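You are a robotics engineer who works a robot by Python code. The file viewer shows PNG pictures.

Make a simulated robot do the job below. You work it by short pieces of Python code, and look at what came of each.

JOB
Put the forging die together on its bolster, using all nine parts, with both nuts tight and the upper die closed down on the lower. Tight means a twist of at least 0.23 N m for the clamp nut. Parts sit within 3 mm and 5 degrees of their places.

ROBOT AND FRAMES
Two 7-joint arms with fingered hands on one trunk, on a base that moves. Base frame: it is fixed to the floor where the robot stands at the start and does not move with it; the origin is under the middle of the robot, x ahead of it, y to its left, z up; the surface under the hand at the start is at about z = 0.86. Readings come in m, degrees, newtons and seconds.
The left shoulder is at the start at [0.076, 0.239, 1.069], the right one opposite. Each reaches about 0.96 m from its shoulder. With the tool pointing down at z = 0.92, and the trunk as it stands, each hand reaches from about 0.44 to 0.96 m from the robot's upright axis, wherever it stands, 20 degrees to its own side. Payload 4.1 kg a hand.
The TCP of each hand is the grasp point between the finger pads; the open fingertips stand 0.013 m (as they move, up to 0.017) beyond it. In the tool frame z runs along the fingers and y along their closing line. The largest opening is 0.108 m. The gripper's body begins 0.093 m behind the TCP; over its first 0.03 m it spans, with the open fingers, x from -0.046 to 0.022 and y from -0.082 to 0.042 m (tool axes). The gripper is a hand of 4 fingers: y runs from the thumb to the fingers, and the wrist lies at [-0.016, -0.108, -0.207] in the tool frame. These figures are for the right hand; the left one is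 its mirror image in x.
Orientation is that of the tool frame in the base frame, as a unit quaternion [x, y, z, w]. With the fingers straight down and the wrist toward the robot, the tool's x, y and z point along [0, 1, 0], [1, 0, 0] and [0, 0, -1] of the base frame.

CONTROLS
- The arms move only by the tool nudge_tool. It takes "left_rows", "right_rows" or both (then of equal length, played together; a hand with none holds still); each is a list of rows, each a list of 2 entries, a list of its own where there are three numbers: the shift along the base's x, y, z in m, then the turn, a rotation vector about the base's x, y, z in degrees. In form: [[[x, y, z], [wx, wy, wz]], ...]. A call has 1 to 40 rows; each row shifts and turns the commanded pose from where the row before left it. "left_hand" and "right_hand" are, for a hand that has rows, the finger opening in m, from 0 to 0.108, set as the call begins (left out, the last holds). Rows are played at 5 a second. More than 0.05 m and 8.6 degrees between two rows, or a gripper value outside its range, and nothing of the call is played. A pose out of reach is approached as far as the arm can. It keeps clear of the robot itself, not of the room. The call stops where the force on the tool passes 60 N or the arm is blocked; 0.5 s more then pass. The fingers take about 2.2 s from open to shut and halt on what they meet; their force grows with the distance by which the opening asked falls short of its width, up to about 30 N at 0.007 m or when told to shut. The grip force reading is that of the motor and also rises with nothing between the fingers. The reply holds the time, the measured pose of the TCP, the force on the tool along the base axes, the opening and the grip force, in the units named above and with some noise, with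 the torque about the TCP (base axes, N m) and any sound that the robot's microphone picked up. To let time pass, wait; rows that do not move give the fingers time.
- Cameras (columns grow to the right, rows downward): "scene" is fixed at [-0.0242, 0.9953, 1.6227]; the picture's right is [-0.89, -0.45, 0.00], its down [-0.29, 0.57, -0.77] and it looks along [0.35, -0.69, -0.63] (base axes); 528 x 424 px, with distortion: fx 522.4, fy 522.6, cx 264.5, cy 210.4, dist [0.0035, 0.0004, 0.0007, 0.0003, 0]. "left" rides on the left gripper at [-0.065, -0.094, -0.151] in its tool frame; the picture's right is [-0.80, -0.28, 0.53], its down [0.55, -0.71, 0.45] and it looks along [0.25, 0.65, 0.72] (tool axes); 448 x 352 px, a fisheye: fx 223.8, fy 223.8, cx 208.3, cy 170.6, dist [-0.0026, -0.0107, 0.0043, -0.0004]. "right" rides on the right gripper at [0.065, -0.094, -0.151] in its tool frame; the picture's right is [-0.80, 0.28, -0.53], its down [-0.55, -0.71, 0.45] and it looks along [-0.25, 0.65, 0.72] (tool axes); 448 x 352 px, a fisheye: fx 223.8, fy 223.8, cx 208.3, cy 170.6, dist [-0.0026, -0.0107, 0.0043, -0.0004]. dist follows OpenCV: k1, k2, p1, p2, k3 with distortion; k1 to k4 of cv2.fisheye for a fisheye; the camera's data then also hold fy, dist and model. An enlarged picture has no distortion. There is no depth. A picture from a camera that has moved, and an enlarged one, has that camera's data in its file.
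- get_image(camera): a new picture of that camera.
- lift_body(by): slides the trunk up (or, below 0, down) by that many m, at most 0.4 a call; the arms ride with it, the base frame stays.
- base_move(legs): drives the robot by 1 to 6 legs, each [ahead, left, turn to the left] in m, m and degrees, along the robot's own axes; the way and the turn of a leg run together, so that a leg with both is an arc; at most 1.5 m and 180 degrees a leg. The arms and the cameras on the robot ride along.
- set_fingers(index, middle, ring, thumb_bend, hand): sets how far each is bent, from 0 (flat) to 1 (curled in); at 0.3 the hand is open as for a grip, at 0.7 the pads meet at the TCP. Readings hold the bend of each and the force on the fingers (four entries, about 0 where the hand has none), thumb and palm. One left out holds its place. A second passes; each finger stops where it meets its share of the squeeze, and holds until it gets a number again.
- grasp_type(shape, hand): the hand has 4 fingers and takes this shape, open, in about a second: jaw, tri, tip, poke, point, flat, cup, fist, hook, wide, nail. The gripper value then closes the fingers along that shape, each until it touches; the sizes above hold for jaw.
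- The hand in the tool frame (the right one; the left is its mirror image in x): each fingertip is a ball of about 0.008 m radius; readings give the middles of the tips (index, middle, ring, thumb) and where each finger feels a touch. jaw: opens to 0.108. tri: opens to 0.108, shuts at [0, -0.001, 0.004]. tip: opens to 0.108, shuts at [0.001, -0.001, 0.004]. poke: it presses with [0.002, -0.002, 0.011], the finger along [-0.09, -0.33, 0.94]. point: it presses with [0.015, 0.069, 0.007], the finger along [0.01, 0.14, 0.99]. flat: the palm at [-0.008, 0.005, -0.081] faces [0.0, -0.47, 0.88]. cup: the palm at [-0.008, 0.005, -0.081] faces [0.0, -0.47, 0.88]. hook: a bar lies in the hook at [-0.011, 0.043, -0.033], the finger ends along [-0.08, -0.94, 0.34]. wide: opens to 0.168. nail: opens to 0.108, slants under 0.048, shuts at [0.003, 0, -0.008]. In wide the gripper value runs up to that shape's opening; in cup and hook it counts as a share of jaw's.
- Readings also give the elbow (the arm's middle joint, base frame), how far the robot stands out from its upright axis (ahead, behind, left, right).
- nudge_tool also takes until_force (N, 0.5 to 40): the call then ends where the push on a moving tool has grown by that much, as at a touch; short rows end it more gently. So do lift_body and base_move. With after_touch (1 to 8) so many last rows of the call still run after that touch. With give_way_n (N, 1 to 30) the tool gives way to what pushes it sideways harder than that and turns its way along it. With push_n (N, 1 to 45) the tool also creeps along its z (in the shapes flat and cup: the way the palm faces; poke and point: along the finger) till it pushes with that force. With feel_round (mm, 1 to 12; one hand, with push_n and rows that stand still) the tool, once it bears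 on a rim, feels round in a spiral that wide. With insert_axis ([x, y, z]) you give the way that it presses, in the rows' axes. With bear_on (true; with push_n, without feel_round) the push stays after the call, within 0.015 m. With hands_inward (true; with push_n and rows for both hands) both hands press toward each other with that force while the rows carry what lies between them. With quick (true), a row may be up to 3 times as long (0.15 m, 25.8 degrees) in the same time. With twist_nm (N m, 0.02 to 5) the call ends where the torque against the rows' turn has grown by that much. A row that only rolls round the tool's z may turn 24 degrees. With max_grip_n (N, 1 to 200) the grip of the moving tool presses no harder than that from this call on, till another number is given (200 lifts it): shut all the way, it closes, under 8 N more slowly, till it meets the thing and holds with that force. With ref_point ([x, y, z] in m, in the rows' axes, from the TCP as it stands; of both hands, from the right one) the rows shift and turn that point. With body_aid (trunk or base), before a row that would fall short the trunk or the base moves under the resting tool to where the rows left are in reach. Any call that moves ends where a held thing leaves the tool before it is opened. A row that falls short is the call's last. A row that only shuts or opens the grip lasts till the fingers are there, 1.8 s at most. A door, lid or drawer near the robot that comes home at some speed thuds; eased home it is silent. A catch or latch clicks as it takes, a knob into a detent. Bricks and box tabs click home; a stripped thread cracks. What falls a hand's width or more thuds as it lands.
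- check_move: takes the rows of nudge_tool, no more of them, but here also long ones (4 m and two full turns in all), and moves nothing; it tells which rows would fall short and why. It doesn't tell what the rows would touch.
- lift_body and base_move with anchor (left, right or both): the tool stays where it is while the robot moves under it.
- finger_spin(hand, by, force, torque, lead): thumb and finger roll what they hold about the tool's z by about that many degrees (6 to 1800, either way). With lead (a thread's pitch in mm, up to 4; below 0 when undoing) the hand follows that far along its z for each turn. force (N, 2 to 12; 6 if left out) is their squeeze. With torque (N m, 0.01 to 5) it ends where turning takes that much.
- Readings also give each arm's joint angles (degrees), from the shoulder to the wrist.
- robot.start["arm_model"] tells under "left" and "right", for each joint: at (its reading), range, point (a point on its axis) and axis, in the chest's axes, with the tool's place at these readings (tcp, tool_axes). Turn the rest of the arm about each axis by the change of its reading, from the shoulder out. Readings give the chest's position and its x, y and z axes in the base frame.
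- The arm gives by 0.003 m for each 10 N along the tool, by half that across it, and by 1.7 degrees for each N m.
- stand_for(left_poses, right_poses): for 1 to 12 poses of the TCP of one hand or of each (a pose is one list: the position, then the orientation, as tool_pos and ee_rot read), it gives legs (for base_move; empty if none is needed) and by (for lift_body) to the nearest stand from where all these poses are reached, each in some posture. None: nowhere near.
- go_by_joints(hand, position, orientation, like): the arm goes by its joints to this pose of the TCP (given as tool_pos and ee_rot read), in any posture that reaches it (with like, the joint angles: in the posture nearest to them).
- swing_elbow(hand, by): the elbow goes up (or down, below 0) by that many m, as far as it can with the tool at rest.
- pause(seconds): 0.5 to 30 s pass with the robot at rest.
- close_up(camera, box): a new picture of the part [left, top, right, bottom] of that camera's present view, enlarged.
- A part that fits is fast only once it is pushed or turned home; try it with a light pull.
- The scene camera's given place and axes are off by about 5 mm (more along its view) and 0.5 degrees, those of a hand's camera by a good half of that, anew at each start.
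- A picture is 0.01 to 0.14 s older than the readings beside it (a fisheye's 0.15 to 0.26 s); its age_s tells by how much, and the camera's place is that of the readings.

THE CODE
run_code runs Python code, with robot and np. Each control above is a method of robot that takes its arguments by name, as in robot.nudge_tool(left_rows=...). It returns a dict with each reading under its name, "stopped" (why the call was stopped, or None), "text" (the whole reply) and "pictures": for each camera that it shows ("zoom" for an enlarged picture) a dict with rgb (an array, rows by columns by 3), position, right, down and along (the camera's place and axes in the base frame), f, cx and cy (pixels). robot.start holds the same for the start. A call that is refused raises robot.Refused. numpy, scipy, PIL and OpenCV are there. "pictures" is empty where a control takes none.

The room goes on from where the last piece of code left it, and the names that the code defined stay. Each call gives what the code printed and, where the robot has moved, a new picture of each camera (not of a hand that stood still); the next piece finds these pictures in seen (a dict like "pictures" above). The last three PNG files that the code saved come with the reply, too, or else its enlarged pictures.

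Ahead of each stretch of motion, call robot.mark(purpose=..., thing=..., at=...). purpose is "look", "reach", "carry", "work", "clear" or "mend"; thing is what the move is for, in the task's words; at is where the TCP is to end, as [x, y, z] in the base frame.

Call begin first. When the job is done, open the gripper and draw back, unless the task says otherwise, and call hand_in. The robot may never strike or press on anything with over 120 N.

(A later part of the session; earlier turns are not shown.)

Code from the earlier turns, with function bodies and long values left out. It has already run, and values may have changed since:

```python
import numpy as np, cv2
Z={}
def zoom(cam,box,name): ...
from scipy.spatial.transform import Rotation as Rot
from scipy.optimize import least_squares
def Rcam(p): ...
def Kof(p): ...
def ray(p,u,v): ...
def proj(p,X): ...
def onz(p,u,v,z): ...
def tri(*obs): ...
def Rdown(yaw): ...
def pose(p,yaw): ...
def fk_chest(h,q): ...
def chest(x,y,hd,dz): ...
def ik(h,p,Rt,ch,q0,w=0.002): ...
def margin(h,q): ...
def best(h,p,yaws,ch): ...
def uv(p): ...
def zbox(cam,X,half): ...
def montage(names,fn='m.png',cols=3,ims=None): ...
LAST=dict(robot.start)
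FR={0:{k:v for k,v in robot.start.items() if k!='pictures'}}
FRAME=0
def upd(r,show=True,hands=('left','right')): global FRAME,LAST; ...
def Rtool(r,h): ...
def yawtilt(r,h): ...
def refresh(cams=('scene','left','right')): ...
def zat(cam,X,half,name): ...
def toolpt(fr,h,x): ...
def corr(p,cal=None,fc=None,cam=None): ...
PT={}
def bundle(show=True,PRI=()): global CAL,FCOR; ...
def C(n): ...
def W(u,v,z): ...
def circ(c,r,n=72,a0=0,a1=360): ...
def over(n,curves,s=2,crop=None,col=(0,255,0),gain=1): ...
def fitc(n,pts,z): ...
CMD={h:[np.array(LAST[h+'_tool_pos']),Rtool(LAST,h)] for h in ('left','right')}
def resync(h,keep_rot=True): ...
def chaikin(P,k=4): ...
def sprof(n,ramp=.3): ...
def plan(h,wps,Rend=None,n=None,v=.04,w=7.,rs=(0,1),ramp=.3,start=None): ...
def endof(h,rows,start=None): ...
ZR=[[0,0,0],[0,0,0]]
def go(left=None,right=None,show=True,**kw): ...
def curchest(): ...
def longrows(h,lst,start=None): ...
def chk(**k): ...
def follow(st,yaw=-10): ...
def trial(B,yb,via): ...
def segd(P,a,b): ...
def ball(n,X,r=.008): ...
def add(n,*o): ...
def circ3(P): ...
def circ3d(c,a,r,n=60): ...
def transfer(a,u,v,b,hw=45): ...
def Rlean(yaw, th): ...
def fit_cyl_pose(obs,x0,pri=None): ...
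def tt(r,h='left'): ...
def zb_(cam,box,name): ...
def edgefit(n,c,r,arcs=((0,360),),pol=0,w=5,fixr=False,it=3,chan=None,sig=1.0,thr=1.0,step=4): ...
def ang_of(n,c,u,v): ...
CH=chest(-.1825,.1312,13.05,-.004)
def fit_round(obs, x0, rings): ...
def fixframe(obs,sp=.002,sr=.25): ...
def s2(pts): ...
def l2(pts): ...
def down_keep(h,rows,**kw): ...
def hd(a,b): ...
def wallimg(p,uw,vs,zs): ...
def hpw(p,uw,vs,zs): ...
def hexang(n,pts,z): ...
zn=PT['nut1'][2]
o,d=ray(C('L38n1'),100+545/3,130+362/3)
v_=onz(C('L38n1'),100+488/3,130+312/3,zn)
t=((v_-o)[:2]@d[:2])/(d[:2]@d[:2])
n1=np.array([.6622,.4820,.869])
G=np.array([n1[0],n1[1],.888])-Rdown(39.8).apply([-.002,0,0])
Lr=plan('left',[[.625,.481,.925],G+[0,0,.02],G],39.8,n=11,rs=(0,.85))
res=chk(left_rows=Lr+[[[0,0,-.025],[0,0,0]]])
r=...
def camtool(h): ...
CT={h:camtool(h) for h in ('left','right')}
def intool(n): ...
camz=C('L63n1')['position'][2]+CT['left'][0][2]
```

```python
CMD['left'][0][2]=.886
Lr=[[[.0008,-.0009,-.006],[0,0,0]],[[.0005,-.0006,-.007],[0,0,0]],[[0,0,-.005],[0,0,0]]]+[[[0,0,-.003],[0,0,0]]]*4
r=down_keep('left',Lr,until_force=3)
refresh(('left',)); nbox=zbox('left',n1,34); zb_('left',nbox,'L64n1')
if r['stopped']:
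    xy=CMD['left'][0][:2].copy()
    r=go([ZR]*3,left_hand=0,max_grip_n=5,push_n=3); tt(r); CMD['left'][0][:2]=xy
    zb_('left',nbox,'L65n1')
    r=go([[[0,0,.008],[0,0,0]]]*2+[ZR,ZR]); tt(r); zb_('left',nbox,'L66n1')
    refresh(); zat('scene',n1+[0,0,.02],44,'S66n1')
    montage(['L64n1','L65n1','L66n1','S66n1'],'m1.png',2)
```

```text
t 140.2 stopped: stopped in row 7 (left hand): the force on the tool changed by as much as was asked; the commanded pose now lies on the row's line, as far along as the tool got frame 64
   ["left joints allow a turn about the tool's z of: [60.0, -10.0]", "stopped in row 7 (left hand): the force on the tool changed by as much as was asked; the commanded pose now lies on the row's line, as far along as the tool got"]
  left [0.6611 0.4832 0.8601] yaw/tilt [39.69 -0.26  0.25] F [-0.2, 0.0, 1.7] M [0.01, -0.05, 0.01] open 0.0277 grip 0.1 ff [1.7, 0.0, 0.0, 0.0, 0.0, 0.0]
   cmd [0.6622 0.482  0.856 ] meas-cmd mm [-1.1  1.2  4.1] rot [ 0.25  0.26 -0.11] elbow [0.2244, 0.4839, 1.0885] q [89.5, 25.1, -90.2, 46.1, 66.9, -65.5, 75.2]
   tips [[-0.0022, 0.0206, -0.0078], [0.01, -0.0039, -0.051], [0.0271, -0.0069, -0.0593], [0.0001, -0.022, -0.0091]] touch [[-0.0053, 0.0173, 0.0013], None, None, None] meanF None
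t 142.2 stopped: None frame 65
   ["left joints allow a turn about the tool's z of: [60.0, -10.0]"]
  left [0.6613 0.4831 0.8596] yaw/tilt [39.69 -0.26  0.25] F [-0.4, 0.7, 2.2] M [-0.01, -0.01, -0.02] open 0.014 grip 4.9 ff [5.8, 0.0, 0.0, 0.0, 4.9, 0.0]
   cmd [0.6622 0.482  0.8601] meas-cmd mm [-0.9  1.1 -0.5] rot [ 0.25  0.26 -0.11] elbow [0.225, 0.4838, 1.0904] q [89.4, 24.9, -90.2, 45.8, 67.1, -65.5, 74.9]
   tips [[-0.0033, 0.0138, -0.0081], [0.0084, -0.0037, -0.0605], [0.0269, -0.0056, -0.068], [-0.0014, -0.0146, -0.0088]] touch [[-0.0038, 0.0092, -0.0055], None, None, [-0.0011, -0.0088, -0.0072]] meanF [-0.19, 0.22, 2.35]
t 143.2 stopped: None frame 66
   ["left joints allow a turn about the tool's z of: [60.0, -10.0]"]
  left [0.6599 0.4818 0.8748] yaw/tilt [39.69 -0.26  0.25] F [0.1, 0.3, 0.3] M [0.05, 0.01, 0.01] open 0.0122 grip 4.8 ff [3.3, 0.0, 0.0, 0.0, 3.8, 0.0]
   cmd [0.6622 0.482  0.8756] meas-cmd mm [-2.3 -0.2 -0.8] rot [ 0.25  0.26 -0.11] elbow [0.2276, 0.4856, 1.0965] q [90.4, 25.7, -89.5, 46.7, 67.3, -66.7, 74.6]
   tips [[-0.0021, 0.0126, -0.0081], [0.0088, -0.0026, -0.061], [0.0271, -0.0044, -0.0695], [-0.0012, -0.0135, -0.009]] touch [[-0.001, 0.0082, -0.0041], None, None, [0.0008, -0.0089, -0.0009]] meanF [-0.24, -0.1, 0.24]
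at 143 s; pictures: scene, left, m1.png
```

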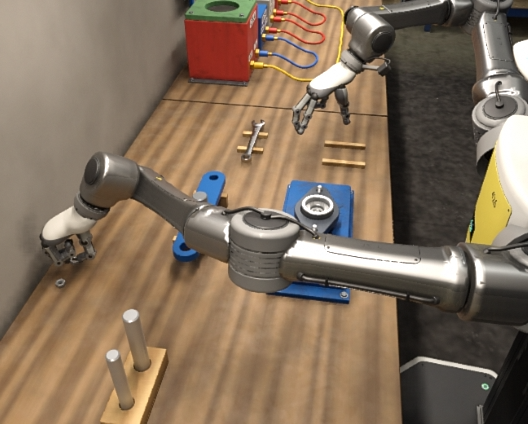

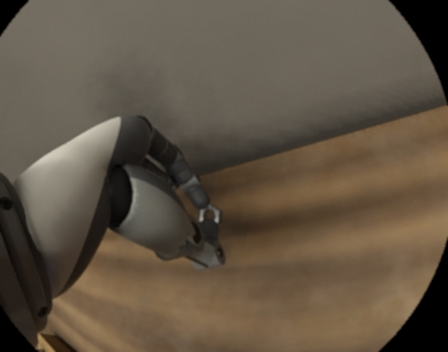

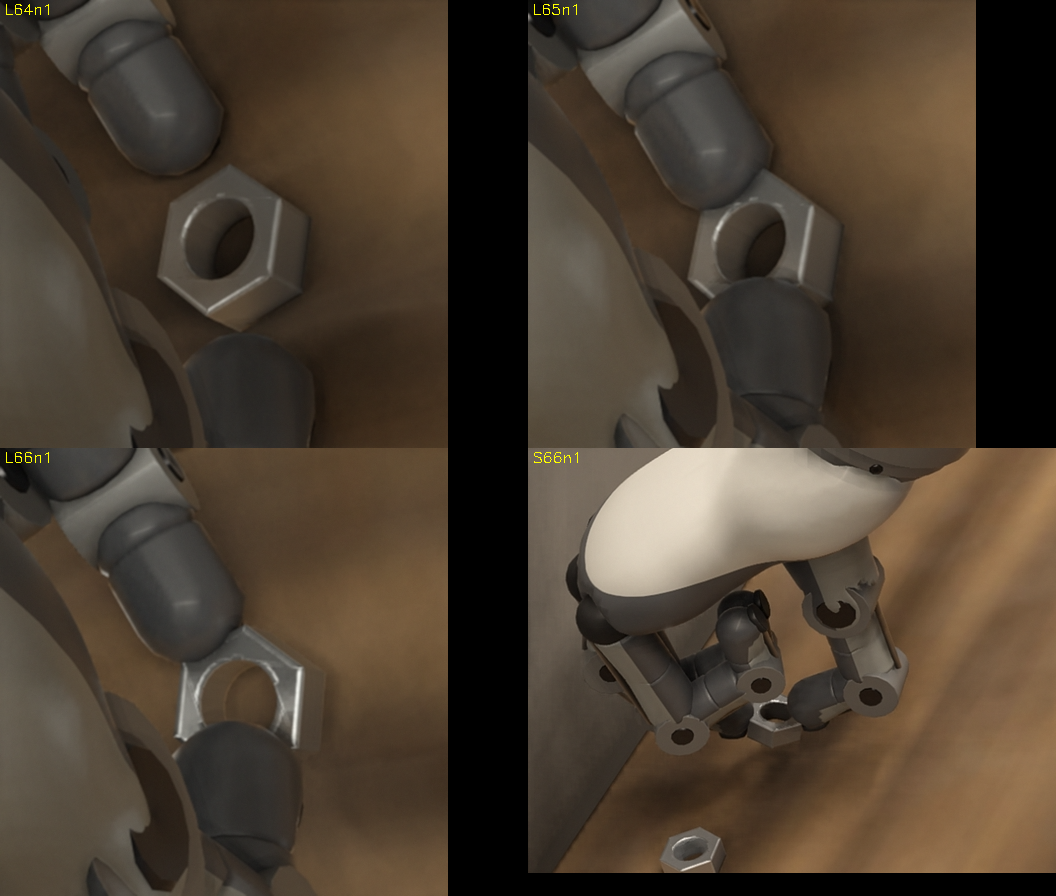

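```python
robot.mark(purpose='mend',thing='first clamp nut',at=[.662,.482,.86])
Lr=[[[0,0,-.005],[0,0,0]]]*2+[[[0,0,-.002],[0,0,0]]]*5
r=down_keep('left',Lr,until_force=4); zb_('left',nbox,'t0')
r=go([ZR]*2,left_hand=.025); tt(r)
r=upd(robot.pause(seconds=.5),hands=('left',)); tt(r); zb_('left',nbox,'t1')
montage(['t0','t1'],'m1.png',2,[over('t0',[]),over('t1',[])])
```

```text
t 144.7 stopped: stopped in row 5 (left hand): the force on the tool changed by as much as was asked; the commanded pose now lies on the row's line, as far along as the tool got frame 67
   ["left joints allow a turn about the tool's z of: [60.0, -10.0]", "stopped in row 5 (left hand): the force on the tool changed by as much as was asked; the commanded pose now lies on the row's line, as far along as the tool got"]
  left [0.6607 0.4815 0.8651] yaw/tilt [39.69 -0.26  0.25] F [-0.3, 0.7, 1.4] M [-0.01, -0.02, 0.06] open 0.0125 grip 5.3 ff [3.6, 0.0, 0.0, 0.0, 4.6, 0.1]
   cmd [0.6622 0.482  0.8556] meas-cmd mm [-1.5 -0.5  9.5] rot [ 0.25  0.26 -0.11] elbow [0.2251, 0.4849, 1.0882] q [89.6, 24.9, -89.4, 45.7, 66.7, -66.1, 74.6]
   tips [[-0.0021, 0.0126, -0.0081], [0.0088, -0.0026, -0.061], [0.0271, -0.0044, -0.0695], [-0.0012, -0.0135, -0.009]] touch [[-0.0021, 0.0072, -0.0047], None, None, [0.0001, -0.009, -0.0016]] meanF None
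t 146.3 stopped: None frame 68
   ["left joints allow a turn about the tool's z of: [60.0, -10.0]"]
  left [0.6604 0.4829 0.8634] yaw/tilt [39.69 -0.26  0.25] F [-0.9, 0.2, 0.1] M [-0.01, 0.0, 0.03] open 0.0257 grip 0.0 ff [0.0, 0.1, 0.0, 0.0, 0.0, 0.1]
   cmd [0.6622 0.482  0.8651] meas-cmd mm [-1.8  0.9 -1.7] rot [ 0.25  0.26 -0.11] elbow [0.2252, 0.4871, 1.0901] q [89.5, 25.1, -89.4, 46.1, 66.6, -66.1, 74.8]
   tips [[-0.0016, 0.02, -0.0083], [0.009, -0.0036, -0.0508], [0.0266, -0.0083, -0.0599], [0.0, -0.0211, -0.009]] touch None meanF [0.15, -0.01, 0.52]
t 146.8 stopped: None frame 69
  left [0.6604 0.4829 0.8635] yaw/tilt [39.69 -0.26  0.25] F [-0.8, -1.2, -0.3] M [0.0, 0.0, -0.02] open 0.0257 grip 0.1 ff [0.1, 0.1, 0.1, 0.1, 0.0, 0.1]
   tips [[-0.0016, 0.02, -0.0083], [0.009, -0.0036, -0.0508], [0.0266, -0.0083, -0.0599], [0.0, -0.0211, -0.009]] touch None meanF [0.04, 0.0, -0.33]
at 147 s; pictures: scene, left, m1.png
```

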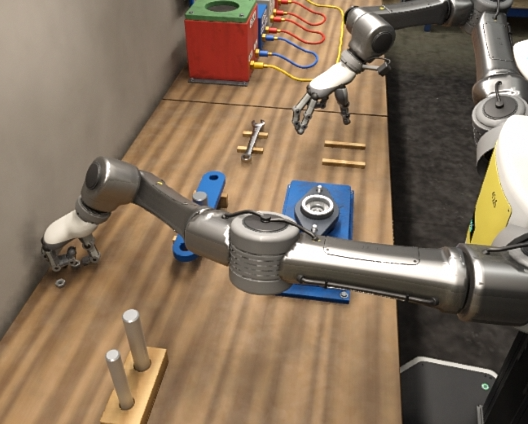

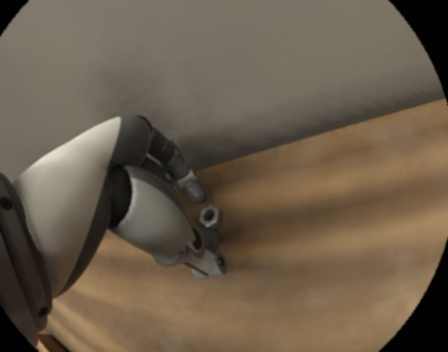

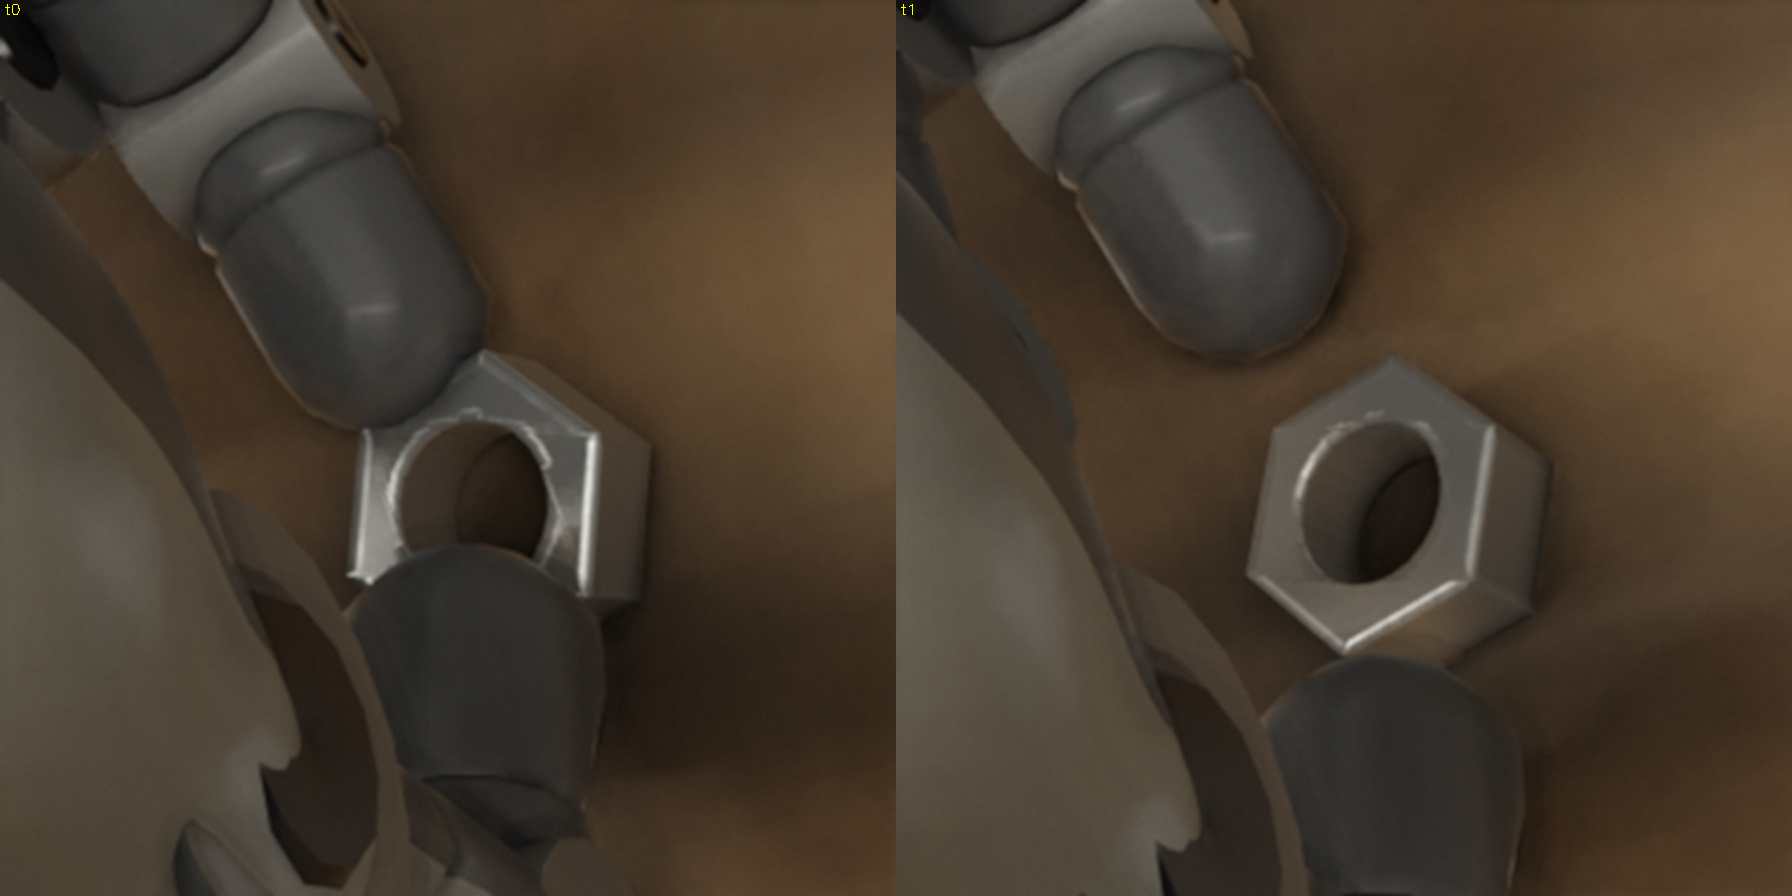

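```python
r63=FR[63]; Rt=Rtool(r63,'left'); t63=np.array(r63['left_tool_pos'])
def on_toolx(n,u,v,x,Rt,t):
    o,d=ray(C(n),u,v); o=Rt.inv().apply(o-t); d=Rt.inv().apply(d); return o+d*(x-o[0])/d[0]
for nm,pt,x in (('tip',(1412,468),0),('dip',(1527,447),.0095),('ip',(1438,283),.0125),('nailfront',(1395,517),.004),('nailback',(1446,508),.004)):
    print(nm,on_toolx('S63n1',*s2([pt])[0],x,Rt,t63)*1000)
print(onz(intool('t1'),(1368-896)/2,502/2,.8638-.869)*1000)
P=np.array([onz(intool('t1'),(x-896)/2,y/2,.8638-.869) for x,y in [(1394,358),(1494,426),(1472,577),(1348,653),(1248,572),(1272,430)]]); c,r_=circ3(P); a_=np.arctan2(P[:,1]-c[1],P[:,0]-c[0]); print(c*1000,r_,np.degrees(np.angle(np.exp(6j*a_).mean()))/6)
```

```text
tip [  0.     -22.0761  -8.8999]
dip [  9.5    -42.8261 -18.0244]
ip [ 12.5    -37.1329 -58.3535]
nailfront [  4.     -18.0445  -2.181 ]
nailback [  4.     -26.3659  -2.4455]
[-3.3877 -0.5392 -5.2   ]
[-3.4532 -0.5199] 0.00961331658166455 0.5047877702767785
at 147 s; pictures: none, as the robot has not moved
```

```python
ax=np.array([np.sin(np.radians(39.8)),-np.cos(np.radians(39.8)),0]); print(Rot.from_rotvec(np.radians(2.5)*ax).apply(Rdown(39.8).apply([0,1,0])))
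CMD['left'][0][2]=.864
Lr=[[[.0006,-.0008,-.001],[float(x) for x in 2.5*ax]]]+[[[0,0,-.0015],[0,0,0]]]*5
r=down_keep('left',Lr,until_force=3.5)
xy=CMD['left'][0][:2].copy()
r=go([ZR]*3,left_hand=0,max_grip_n=9,push_n=4); tt(r); CMD['left'][0][:2]=xy; zb_('left',nbox,'t0')
r=go([[[0,0,.006],[0,0,0]]]*2+[ZR,ZR]); tt(r); zb_('left',nbox,'t1')
r=upd(robot.pause(seconds=1),hands=('left',)); tt(r); zb_('left',nbox,'t2')
refresh(); zat('scene',n1+[0,0,.02],44,'S73n1')
montage(['t0','t1','t2','S73n1'],'m1.png',2)
```

```text
[0.7676 0.6395 0.0436]
t 148.6 stopped: stopped in row 6 (left hand): the force on the tool changed by as much as was asked; the commanded pose now lies on the row's line, as far along as the tool got frame 70
   ["left joints allow a turn about the tool's z of: [60.0, -20.0]", "stopped in row 6 (left hand): the force on the tool changed by as much as was asked; the commanded pose now lies on the row's line, as far along as the tool got"]
  left [0.661  0.4826 0.8608] yaw/tilt [39.79  1.5   1.58] F [1.3, 0.2, 1.7] M [0.0, 0.01, 0.01] open 0.0253 grip 0.0 ff [0.0, 0.0, 0.0, 0.0, 1.9, 0.1]
   cmd [0.6628 0.4812 0.8555] meas-cmd mm [-1.8  1.4  5.3] rot [-0.02  0.42 -0.  ] elbow [0.2214, 0.4955, 1.0893] q [88.9, 26.3, -90.1, 49.7, 63.1, -65.5, 78.8]
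   tips [[-0.0016, 0.02, -0.0083], [0.009, -0.0036, -0.0508], [0.0266, -0.0083, -0.0599], [0.0, -0.0211, -0.009]] touch [None, None, None, [-0.0039, -0.0168, 0.0008]] meanF None
t 151.1 stopped: None frame 71
   ["left joints allow a turn about the tool's z of: [60.0, -20.0]"]
  left [0.6614 0.4813 0.8586] yaw/tilt [39.79  1.65  1.63] F [0.9, 0.2, 4.2] M [0.03, -0.02, -0.01] open 0.0155 grip 9.1 ff [9.0, 0.0, 0.1, 0.1, 8.5, 0.0]
   cmd [0.6628 0.4812 0.8608] meas-cmd mm [-1.4  0.1 -2.2] rot [ 0.03  0.27 -0.  ] elbow [0.2239, 0.4956, 1.0897] q [88.7, 26.5, -90.1, 50.0, 62.8, -65.5, 79.0]
   tips [[-0.0021, 0.0139, -0.0089], [0.0085, -0.0025, -0.0623], [0.0269, -0.0033, -0.0709], [-0.0013, -0.0148, -0.0099]] touch [[-0.0031, 0.009, -0.0076], None, None, [-0.0015, -0.0079, -0.0068]] meanF [0.98, -0.28, 3.93]
t 152.5 stopped: None frame 72
   ["left joints allow a turn about the tool's z of: [60.0, -20.0]"]
  left [0.6609 0.4822 0.868 ] yaw/tilt [39.79  1.65  1.63] F [-0.2, 0.3, -0.2] M [-0.03, 0.03, 0.0] open 0.0126 grip 8.9 ff [7.0, 0.1, 0.0, 0.1, 7.0, 0.0]
   cmd [0.6628 0.4812 0.8706] meas-cmd mm [-1.9  1.  -2.6] rot [ 0.03  0.27 -0.  ] elbow [0.2195, 0.4936, 1.0916] q [89.3, 26.7, -89.6, 50.1, 63.2, -66.2, 78.4]
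   tips [[-0.0031, 0.0142, -0.0078], [0.0085, -0.0025, -0.0623], [0.0269, -0.0033, -0.0709], [-0.0012, -0.0139, -0.0087]] touch [[-0.0027, 0.0088, -0.0056], None, None, [-0.001, -0.0085, -0.0068]] meanF [-0.08, -0.28, -0.02]
t 153.5 stopped: None frame 73
  left [0.6614 0.482  0.8679] yaw/tilt [39.79  1.65  1.63] F [0.2, -0.2, -0.7] M [-0.03, 0.0, -0.01] open 0.0126 grip 9.0 ff [7.1, 0.0, 0.0, 0.0, 7.2, 0.0]
   tips [[-0.0031, 0.0142, -0.0078], [0.0085, -0.0025, -0.0623], [0.0269, -0.0033, -0.0709], [-0.0012, -0.0139, -0.0087]] touch [[-0.0029, 0.0088, -0.0068], None, None, [-0.0015, -0.0084, -0.0074]] meanF [0.15, 0.01, -0.01]
at 153 s; pictures: scene, left, m1.png
```

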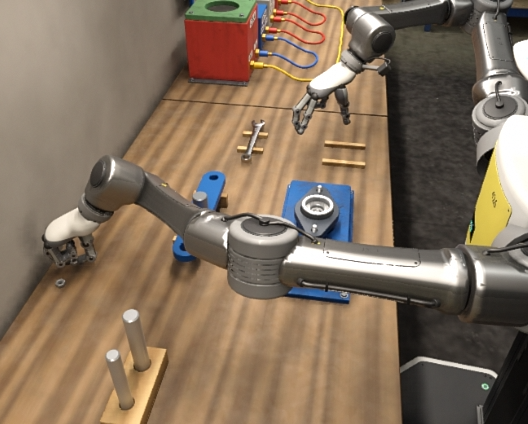

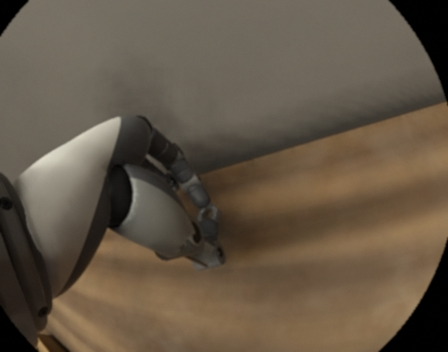

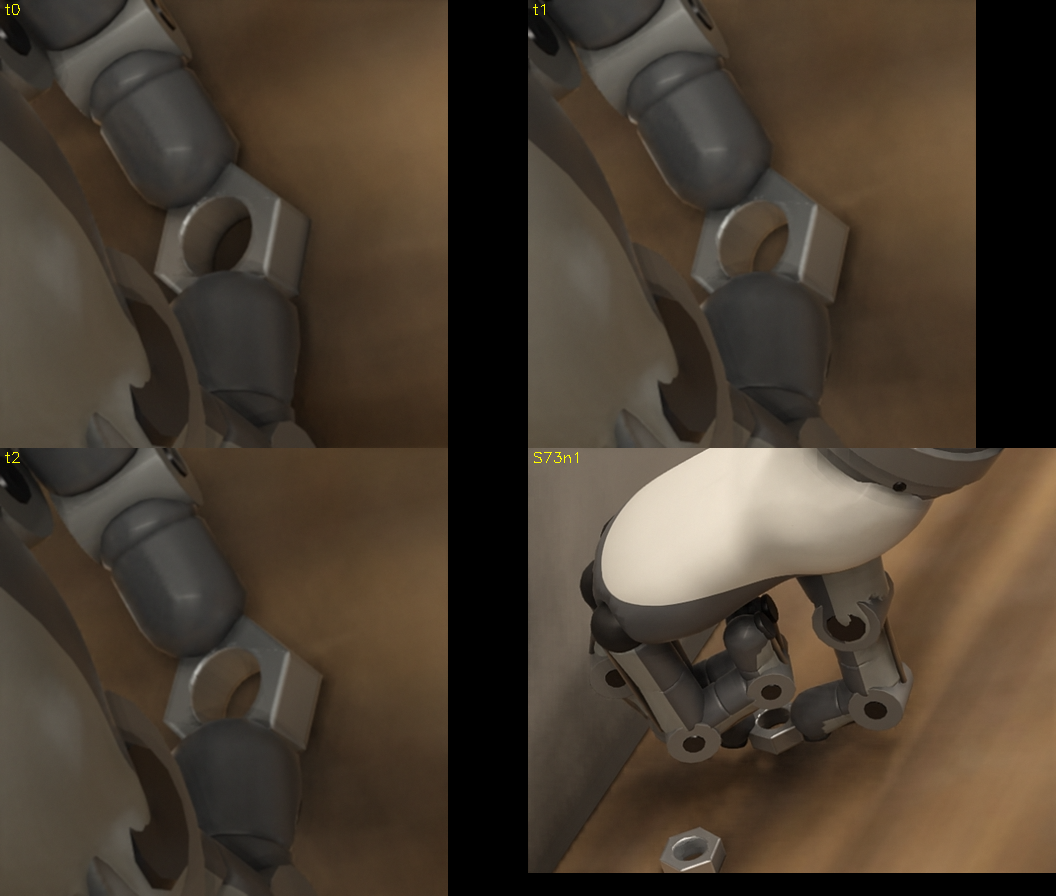

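```python
montage(['t0','t2'],'m1.png',2,[over('t0',[],s=4,crop=(130,130,350,350),gain=1.6),over('t2',[],s=4,crop=(130,130,350,350),gain=1.6)])
```

```text
at 153 s; pictures: m1.png
```

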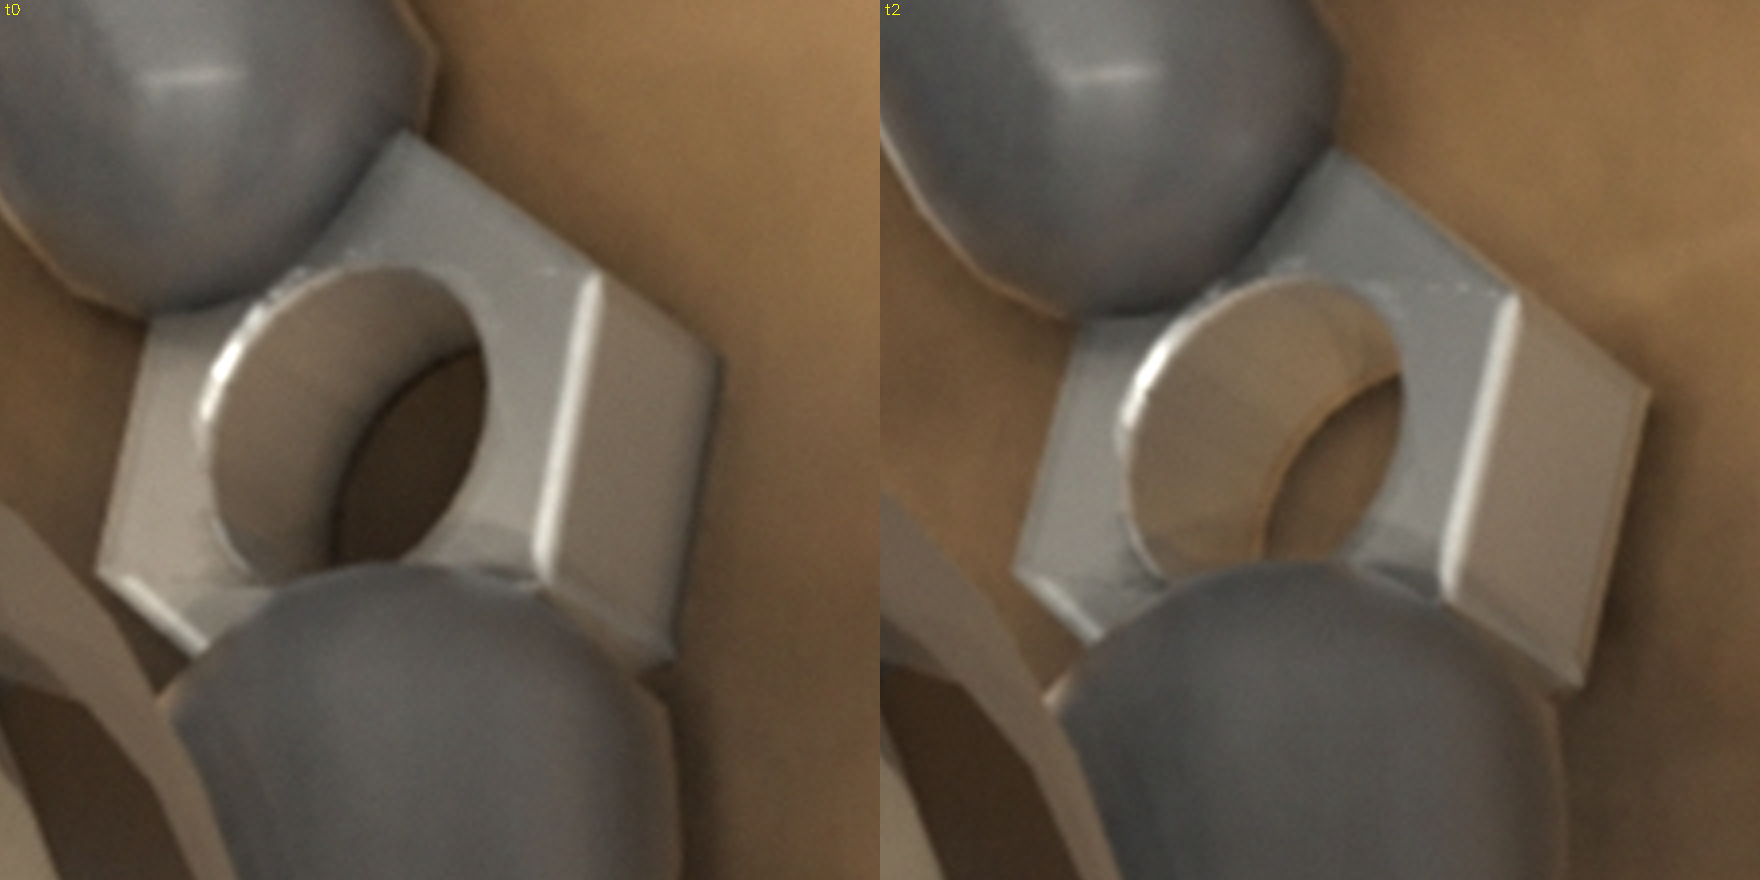

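```python
def nutpts(x,R=.00965,t=.0073):
    # x: centre of top face (tool frame), rotvec ; vertex k at angle 60k about tool z
    a=np.radians(60*np.arange(6)); top=np.stack([R*np.cos(a),R*np.sin(a),0*a],1); M=Rot.from_rotvec(x[3:])
    return M.apply(top)+x[:3],M.apply(top+[0,0,t])+x[:3]
def nutpose(n,top,bot,x0=np.r_[-.002,0,-.007,0,0,0],zs=.001):
    p=intool(n)
    def f(x):
        T,B=nutpts(x); return np.concatenate([proj(p,T[k])-v for k,v in top.items()]+[proj(p,B[k])-v for k,v in bot.items()]+[[(x[2]-x0[2])/zs]])
    s=least_squares(f,x0,x_scale=[.001]*3+[.05]*3); print(n,(s.x[:3]*1000).round(2),np.degrees(s.x[3:]).round(1),s.fun.round(1)); return s.x
c4=lambda x,y,o=0:np.array([130+(x-o)/4-.375,130+y/4-.375])
print([proj(intool('t0'),v).round(0) for v in nutpts(np.r_[-.002,0,-.007,0,0,0])[0]])
x0_=nutpose('t0',{2:c4(406,132),3:c4(597,275),4:c4(543,585),0:c4(97,572),1:c4(150,315)},{3:c4(722,360),4:c4(675,662)},np.r_[-.002,0,-.009,0,0,0],.0005)
x2_=nutpose('t2',{2:c4(1336,147,880),3:c4(1515,293,880),4:c4(1450,602,880),0:c4(1014,572,880),1:c4(1079,320,880)},{3:c4(1651,388,880),4:c4(1584,688,880)},np.r_[-.002,0,-.008,0,0,0],.0005)
print('level nut in tool should be',np.degrees((CMD['left'][1].inv()*Rdown(39.8)).as_rotvec()))
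```

```text
[array([158., 286.]), array([171., 213.]), array([230., 175.]), array([280., 210.]), array([269., 287.]), array([206., 325.])]
t0 [-3.33 -0.08 -9.55] [ 3.   0.9 -0.2] [-1.3  2.7  0.4  0.   0.9 -1.2  0.5  3.4  2.4 -4.8 -1.3  0.4 -1.4 -0.5 -1.1]
t2 [-4.07 -0.63 -8.72] [5.4 0.5 1.9] [-0.8  2.5  1.1  0.5  0.7 -1.2  0.4  3.8  2.7 -4.6 -2.6  0.1 -1.3 -0.9 -1.4]
level nut in tool should be [2.5 0.  0. ]
at 153 s; pictures: none, as the robot has not moved
```

```python
def Rx(yaw,lean): return Rdown(yaw)*Rot.from_rotvec([-np.radians(lean),0,0])
NUTB=np.array([-.0035,-.0011,-.0008]); R1=Rx(-20,4.3)
CMD['left'][0][2]=.869; p=CMD['left'][0]
T=PT['st1']+[0,0,.007]-R1.apply(NUTB)
Lr=plan('left',[[p[0]-.015,p[1]-.005,.96],[.55,.40,1.005],[T[0]+.03,T[1]+.02,1.01],[T[0],T[1],.995],T],R1,v=.036,rs=(.12,.9))
P=np.cumsum([a for a,b in Lr],0)+p; print(np.array([uv(x) for x in P])[::2])
res=chk(left_rows=Lr+[[[0,0,-.02],[0,0,0]]]); print(len(Lr),res)
if res==['every row is in reach']:
    robot.mark(purpose='carry',thing='first clamp nut',at=[float(T[0]),float(T[1]),.953])
    r=go(Lr+[ZR,ZR]); tt(r)
    refresh(); zb_('left',nbox,'L74nut'); zat('right',PT['st1']+[0,0,.005],12,'R74nut'); zat('scene',PT['st1'],44,'S74nut')
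    for n in ('st2','h2'): zat('left',PT[n],24,'L74'+n)
    montage(['L','R'],'m1.png',2,[over('L74nut',[circ(PT['st1'],.004,16)],gain=1.2),over('R74nut',[circ(PT['st1'],.004,16)])])
    montage(['L74st2','L74h2','S74nut'],'m2.png',3,[over('L74st2',[PT['st2']],s=1),over('L74h2',[PT['h2']],s=1),Z['S74nut']['rgb']])
```

```text
[[0.7766 0.2583 0.8729]
 [0.7712 0.2581 0.903 ]
 [0.7504 0.2532 0.9528]
 [0.6949 0.2333 0.9855]
 [0.6325 0.2046 0.9986]
 [0.5705 0.1726 1.0045]
 [0.5089 0.1392 1.0072]
 [0.4477 0.1053 1.008 ]
 [0.3863 0.0719 1.0078]
 [0.3301 0.0431 1.0046]
 [0.3041 0.0347 0.9762]
 [0.304  0.0346 0.9605]]
23 ['every row is in reach']
t 159.7 stopped: None frame 74
   ["left joints allow a turn about the tool's z of: [250.0, -80.0]"]
  left [0.2772 0.1269 0.961 ] yaw/tilt [-20.05   3.71  -1.31] F [0.3, -0.3, 0.6] M [0.01, 0.0, -0.01] open 0.0096 grip 9.1 ff [7.3, 0.0, 0.0, 0.0, 7.4, 0.0]
   cmd [0.2793 0.1249 0.9605] meas-cmd mm [-2.1  2.   0.5] rot [ 0.16  0.32 -0.04] elbow [0.2001, 0.5246, 1.1932] q [100.7, 36.0, -79.6, 138.7, 56.0, -79.5, 98.1]
   tips [[-0.003, 0.0117, -0.0079], [0.0085, -0.0025, -0.0623], [0.0269, -0.0033, -0.0709], [-0.0004, -0.0132, -0.0088]] touch [[-0.0006, 0.0094, -0.0011], None, None, [0.0004, -0.0075, -0.0016]] meanF [0.13, 0.01, -0.32]
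at 160 s; pictures: scene, left, m1.png, m2.png
```

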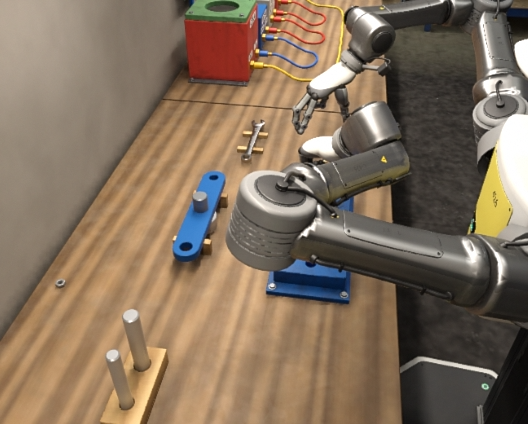

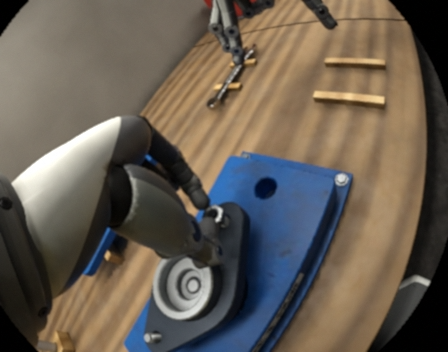

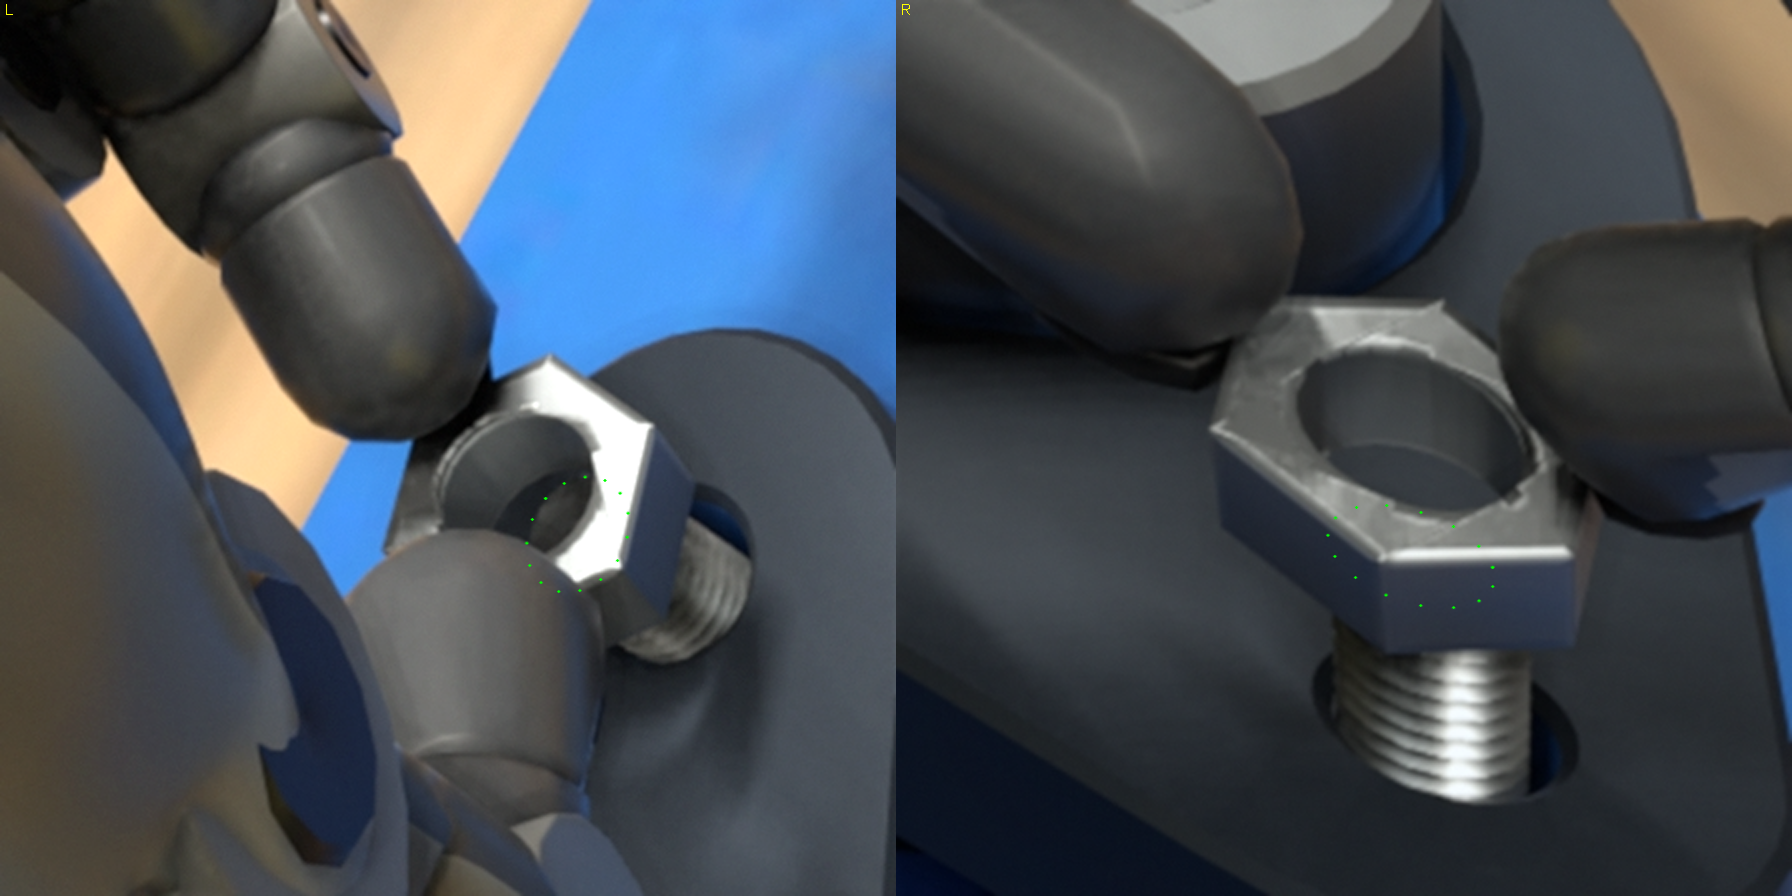

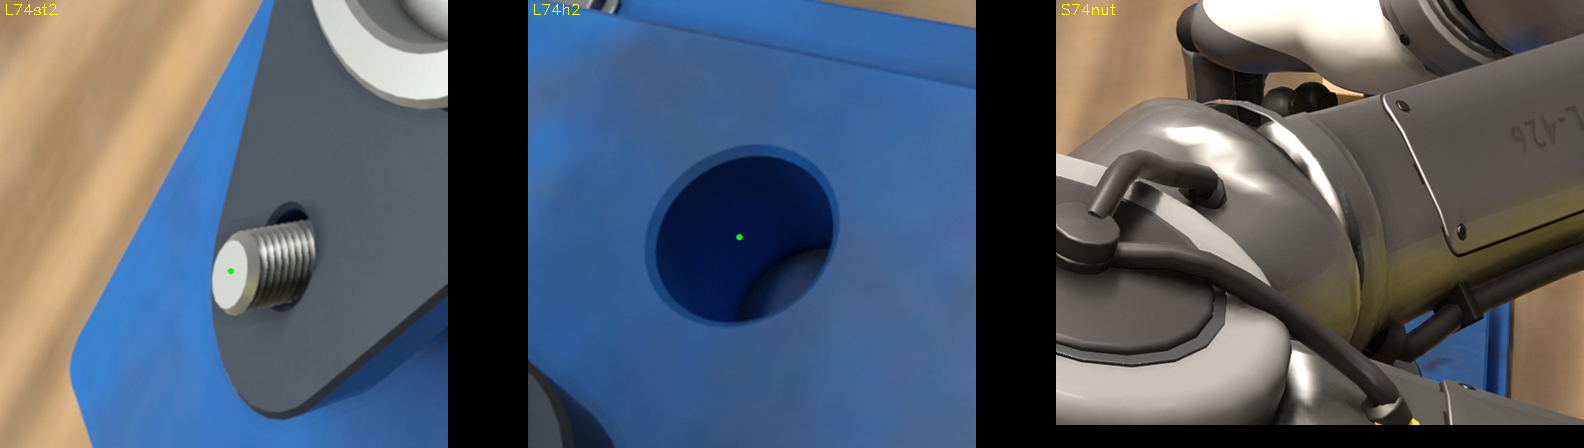

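```python
fixframe([('st2','L74st2',230,275),('h2','L74h2',214,234)],sp=.0012,sr=.15)
def r2(x,y): return np.array([(x-896)/2-.25,y/2-.25])
def q2(x,y): return np.array([x/2-.25,y/2-.25])
def nutW(x,R=.00965,t=.0073):
    a=np.radians(60*np.arange(6)); top=np.stack([R*np.cos(a),R*np.sin(a),0*a],1); M=Rot.from_rotvec([x[3],x[4],0])*Rot.from_euler('z',x[5])
    return M.apply(top)+x[:3],M.apply(top-[0,0,t])+x[:3]
def nutfit(obs,x0):
    Cs={n:C(n) for n,_,_ in obs}
    def f(x):
        T,B=nutW(x); res=[]
        for n,top,bot in obs:
            for V_,pts in ((T,top),(B,bot)):
                q=proj(Cs[n],V_)
                for pt in pts: e=q-pt; res.append(e[np.linalg.norm(e,axis=1).argmin()])
        return np.concatenate(res)
    s=least_squares(f,x0,x_scale=[.001]*3+[.05]*3,loss='soft_l1',f_scale=2); return s.x,s.fun.round(1)
x,res=nutfit([('R74nut',[r2(1215,428),r2(1385,558),r2(1570,552),r2(1443,300)],[r2(1221,525),r2(1384,653),r2(1575,645)]),('L74nut',[q2(550,357),q2(654,425),q2(622,570),q2(387,548)],[q2(693,478),q2(668,617)])],np.r_[PT['st1']+[0,0,.008],0,0,np.radians(10)])
T_,B_=nutW(x); print((x[:3]-PT['st1'])*1000,(B_.mean(0)-PT['st1'])*1000,np.degrees(x[3:]),res)
sc=[circ(PT['st1']-[0,0,h],.005,24) for h in (.007,.0115)]
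montage(['L','R'],'m1.png',2,[over('L74nut',sc+[T_,B_],gain=1.2),over('R74nut',sc+[T_,B_])])
```

```text
('left', 74) [ 0.7  0.4 -0.7] [-0.03 -0.01  0.03] [-0.  -0.3 -0.   0.3]
[-0.0338  0.0869  8.379 ] [0.4432 1.3843 1.211 ] [10.2451 -3.7667  9.107 ] [-2.5  4.8 -4.1  4.8 -1.   5.2 -1.3  4.5  0.3  1.  -0.3 -0.6 -3.1 -0.3 -2.4 -1.5 -3.9  0.1 -4.  -2.  -4.2  0.5 -4.2 -0.8 -6.8 -1.3]
at 160 s; pictures: m1.png
```

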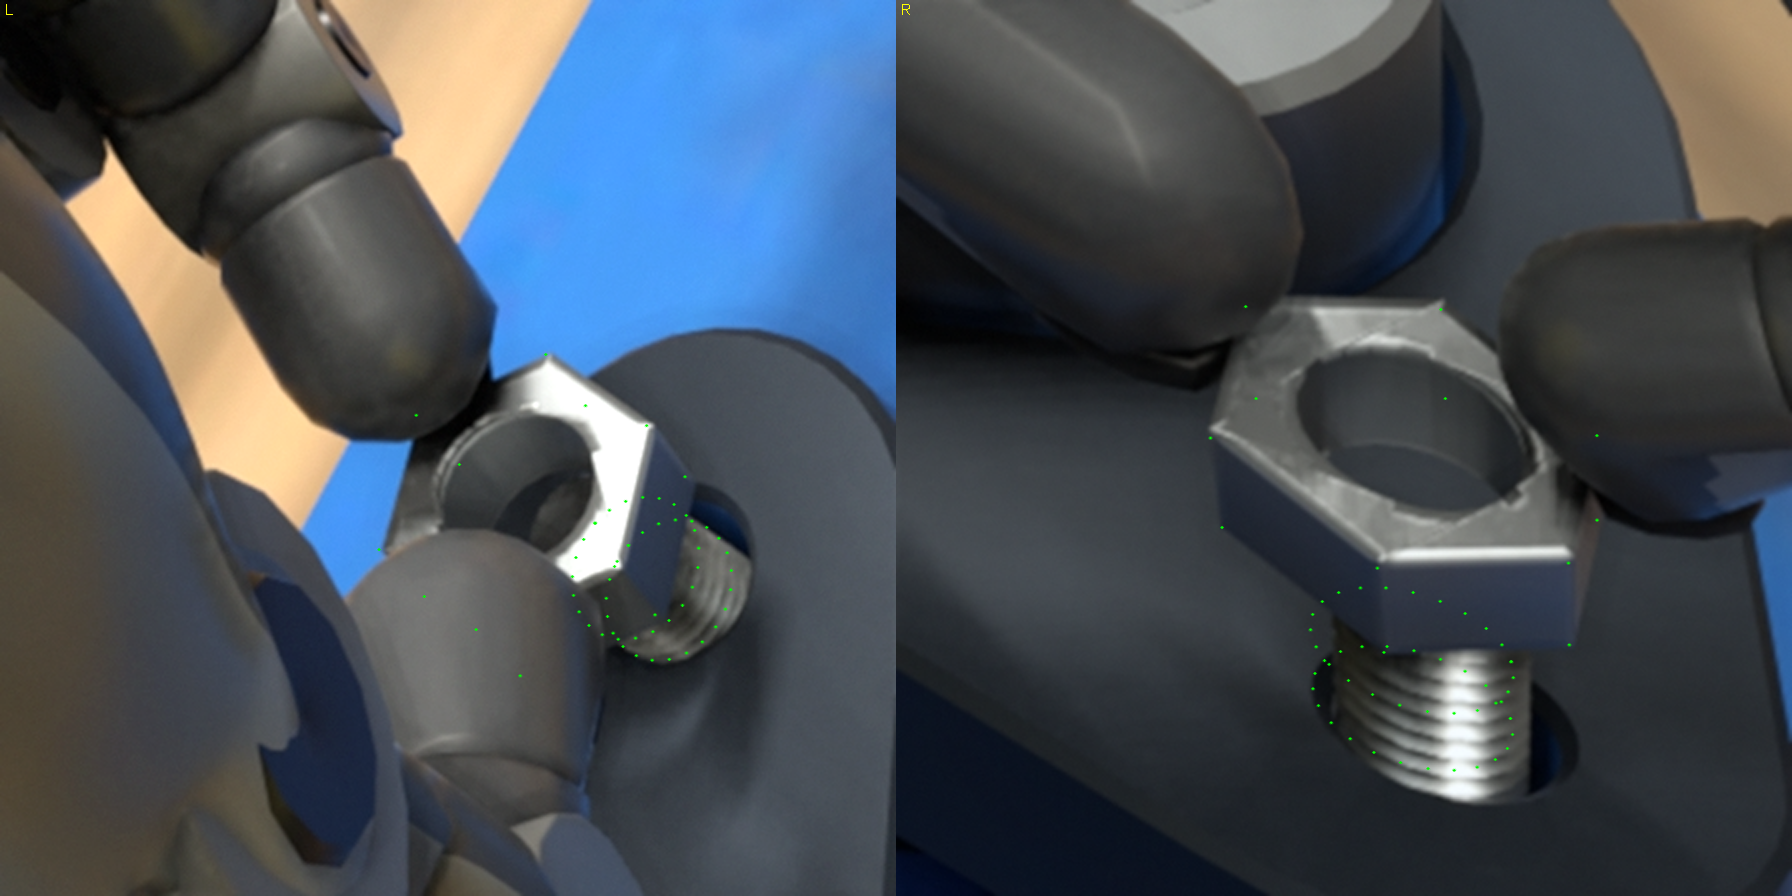

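```python
refresh(); zb_('left',nbox,'L74b'); zat('right',PT['st1']+[0,0,.005],12,'R74b')
ns=('h2','upR','shank','upL')
for n in ns: zat('right',PT[n],18,'R74'+n)
montage(ns+('L','R'),'m1.png',3,[over('R74'+n,[PT[n]],s=1) for n in ns]+[Z['L74b']['rgb'],Z['R74b']['rgb']])
```

```text
at 160 s; pictures: m1.png
```

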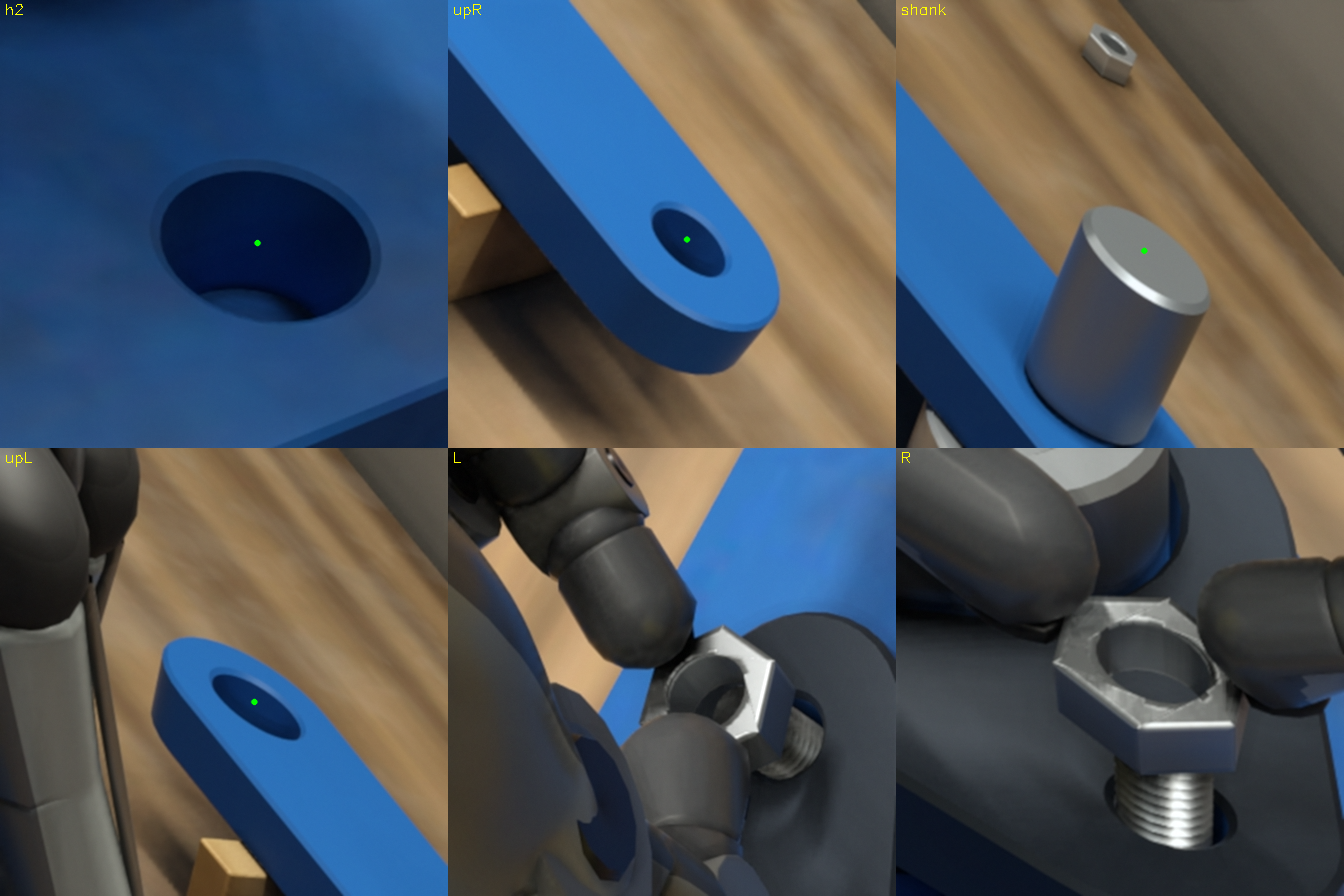

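```python
fixframe([('h2','R74h2',265,241),('upR','R74upR',243,238),('shank','R74shank',253,255),('upL','R74upL',258,255),('nut2','R74shank',217,43)],sp=.0012,sr=.15)
ob74=[('R74nut',[r2(1215,428),r2(1385,558),r2(1570,552),r2(1443,300)],[r2(1221,525),r2(1384,653),r2(1575,645)]),('L74nut',[q2(550,357),q2(654,425),q2(622,570),q2(387,548)],[q2(693,478),q2(668,617)])]
x,res=nutfit(ob74,x)
T_,B_=nutW(x); print((x[:3]-PT['st1'])*1000,(B_.mean(0)-PT['st1'])*1000,np.degrees(x[3:]),res)
montage(['L','R'],'m1.png',2,[over('L74nut',sc+[T_,B_],gain=1.2),over('R74nut',sc+[T_,B_])])
```

```text
('right', 74) [-1.  -0.2 -0.3] [-0.04  0.01 -0.04] [ 0.4  0.3 -0.8  1.5 -0.8 -3.  -0.1  0.4  1.1  0.2]
[-1.016  -0.2181  8.8545] [-0.5989  0.9486  1.6604] [ 9.2021 -3.289   9.4016] [-1.2  1.5 -2.3  1.   0.8  1.9 -0.3  2.7  1.2 -1.1  1.1 -3.1 -1.6 -2.4  0.6 -0.8 -0.6  0.4 -0.  -1.  -0.4  3.1  0.1 -0.8 -1.8 -0.5]
at 160 s; pictures: m1.png
```

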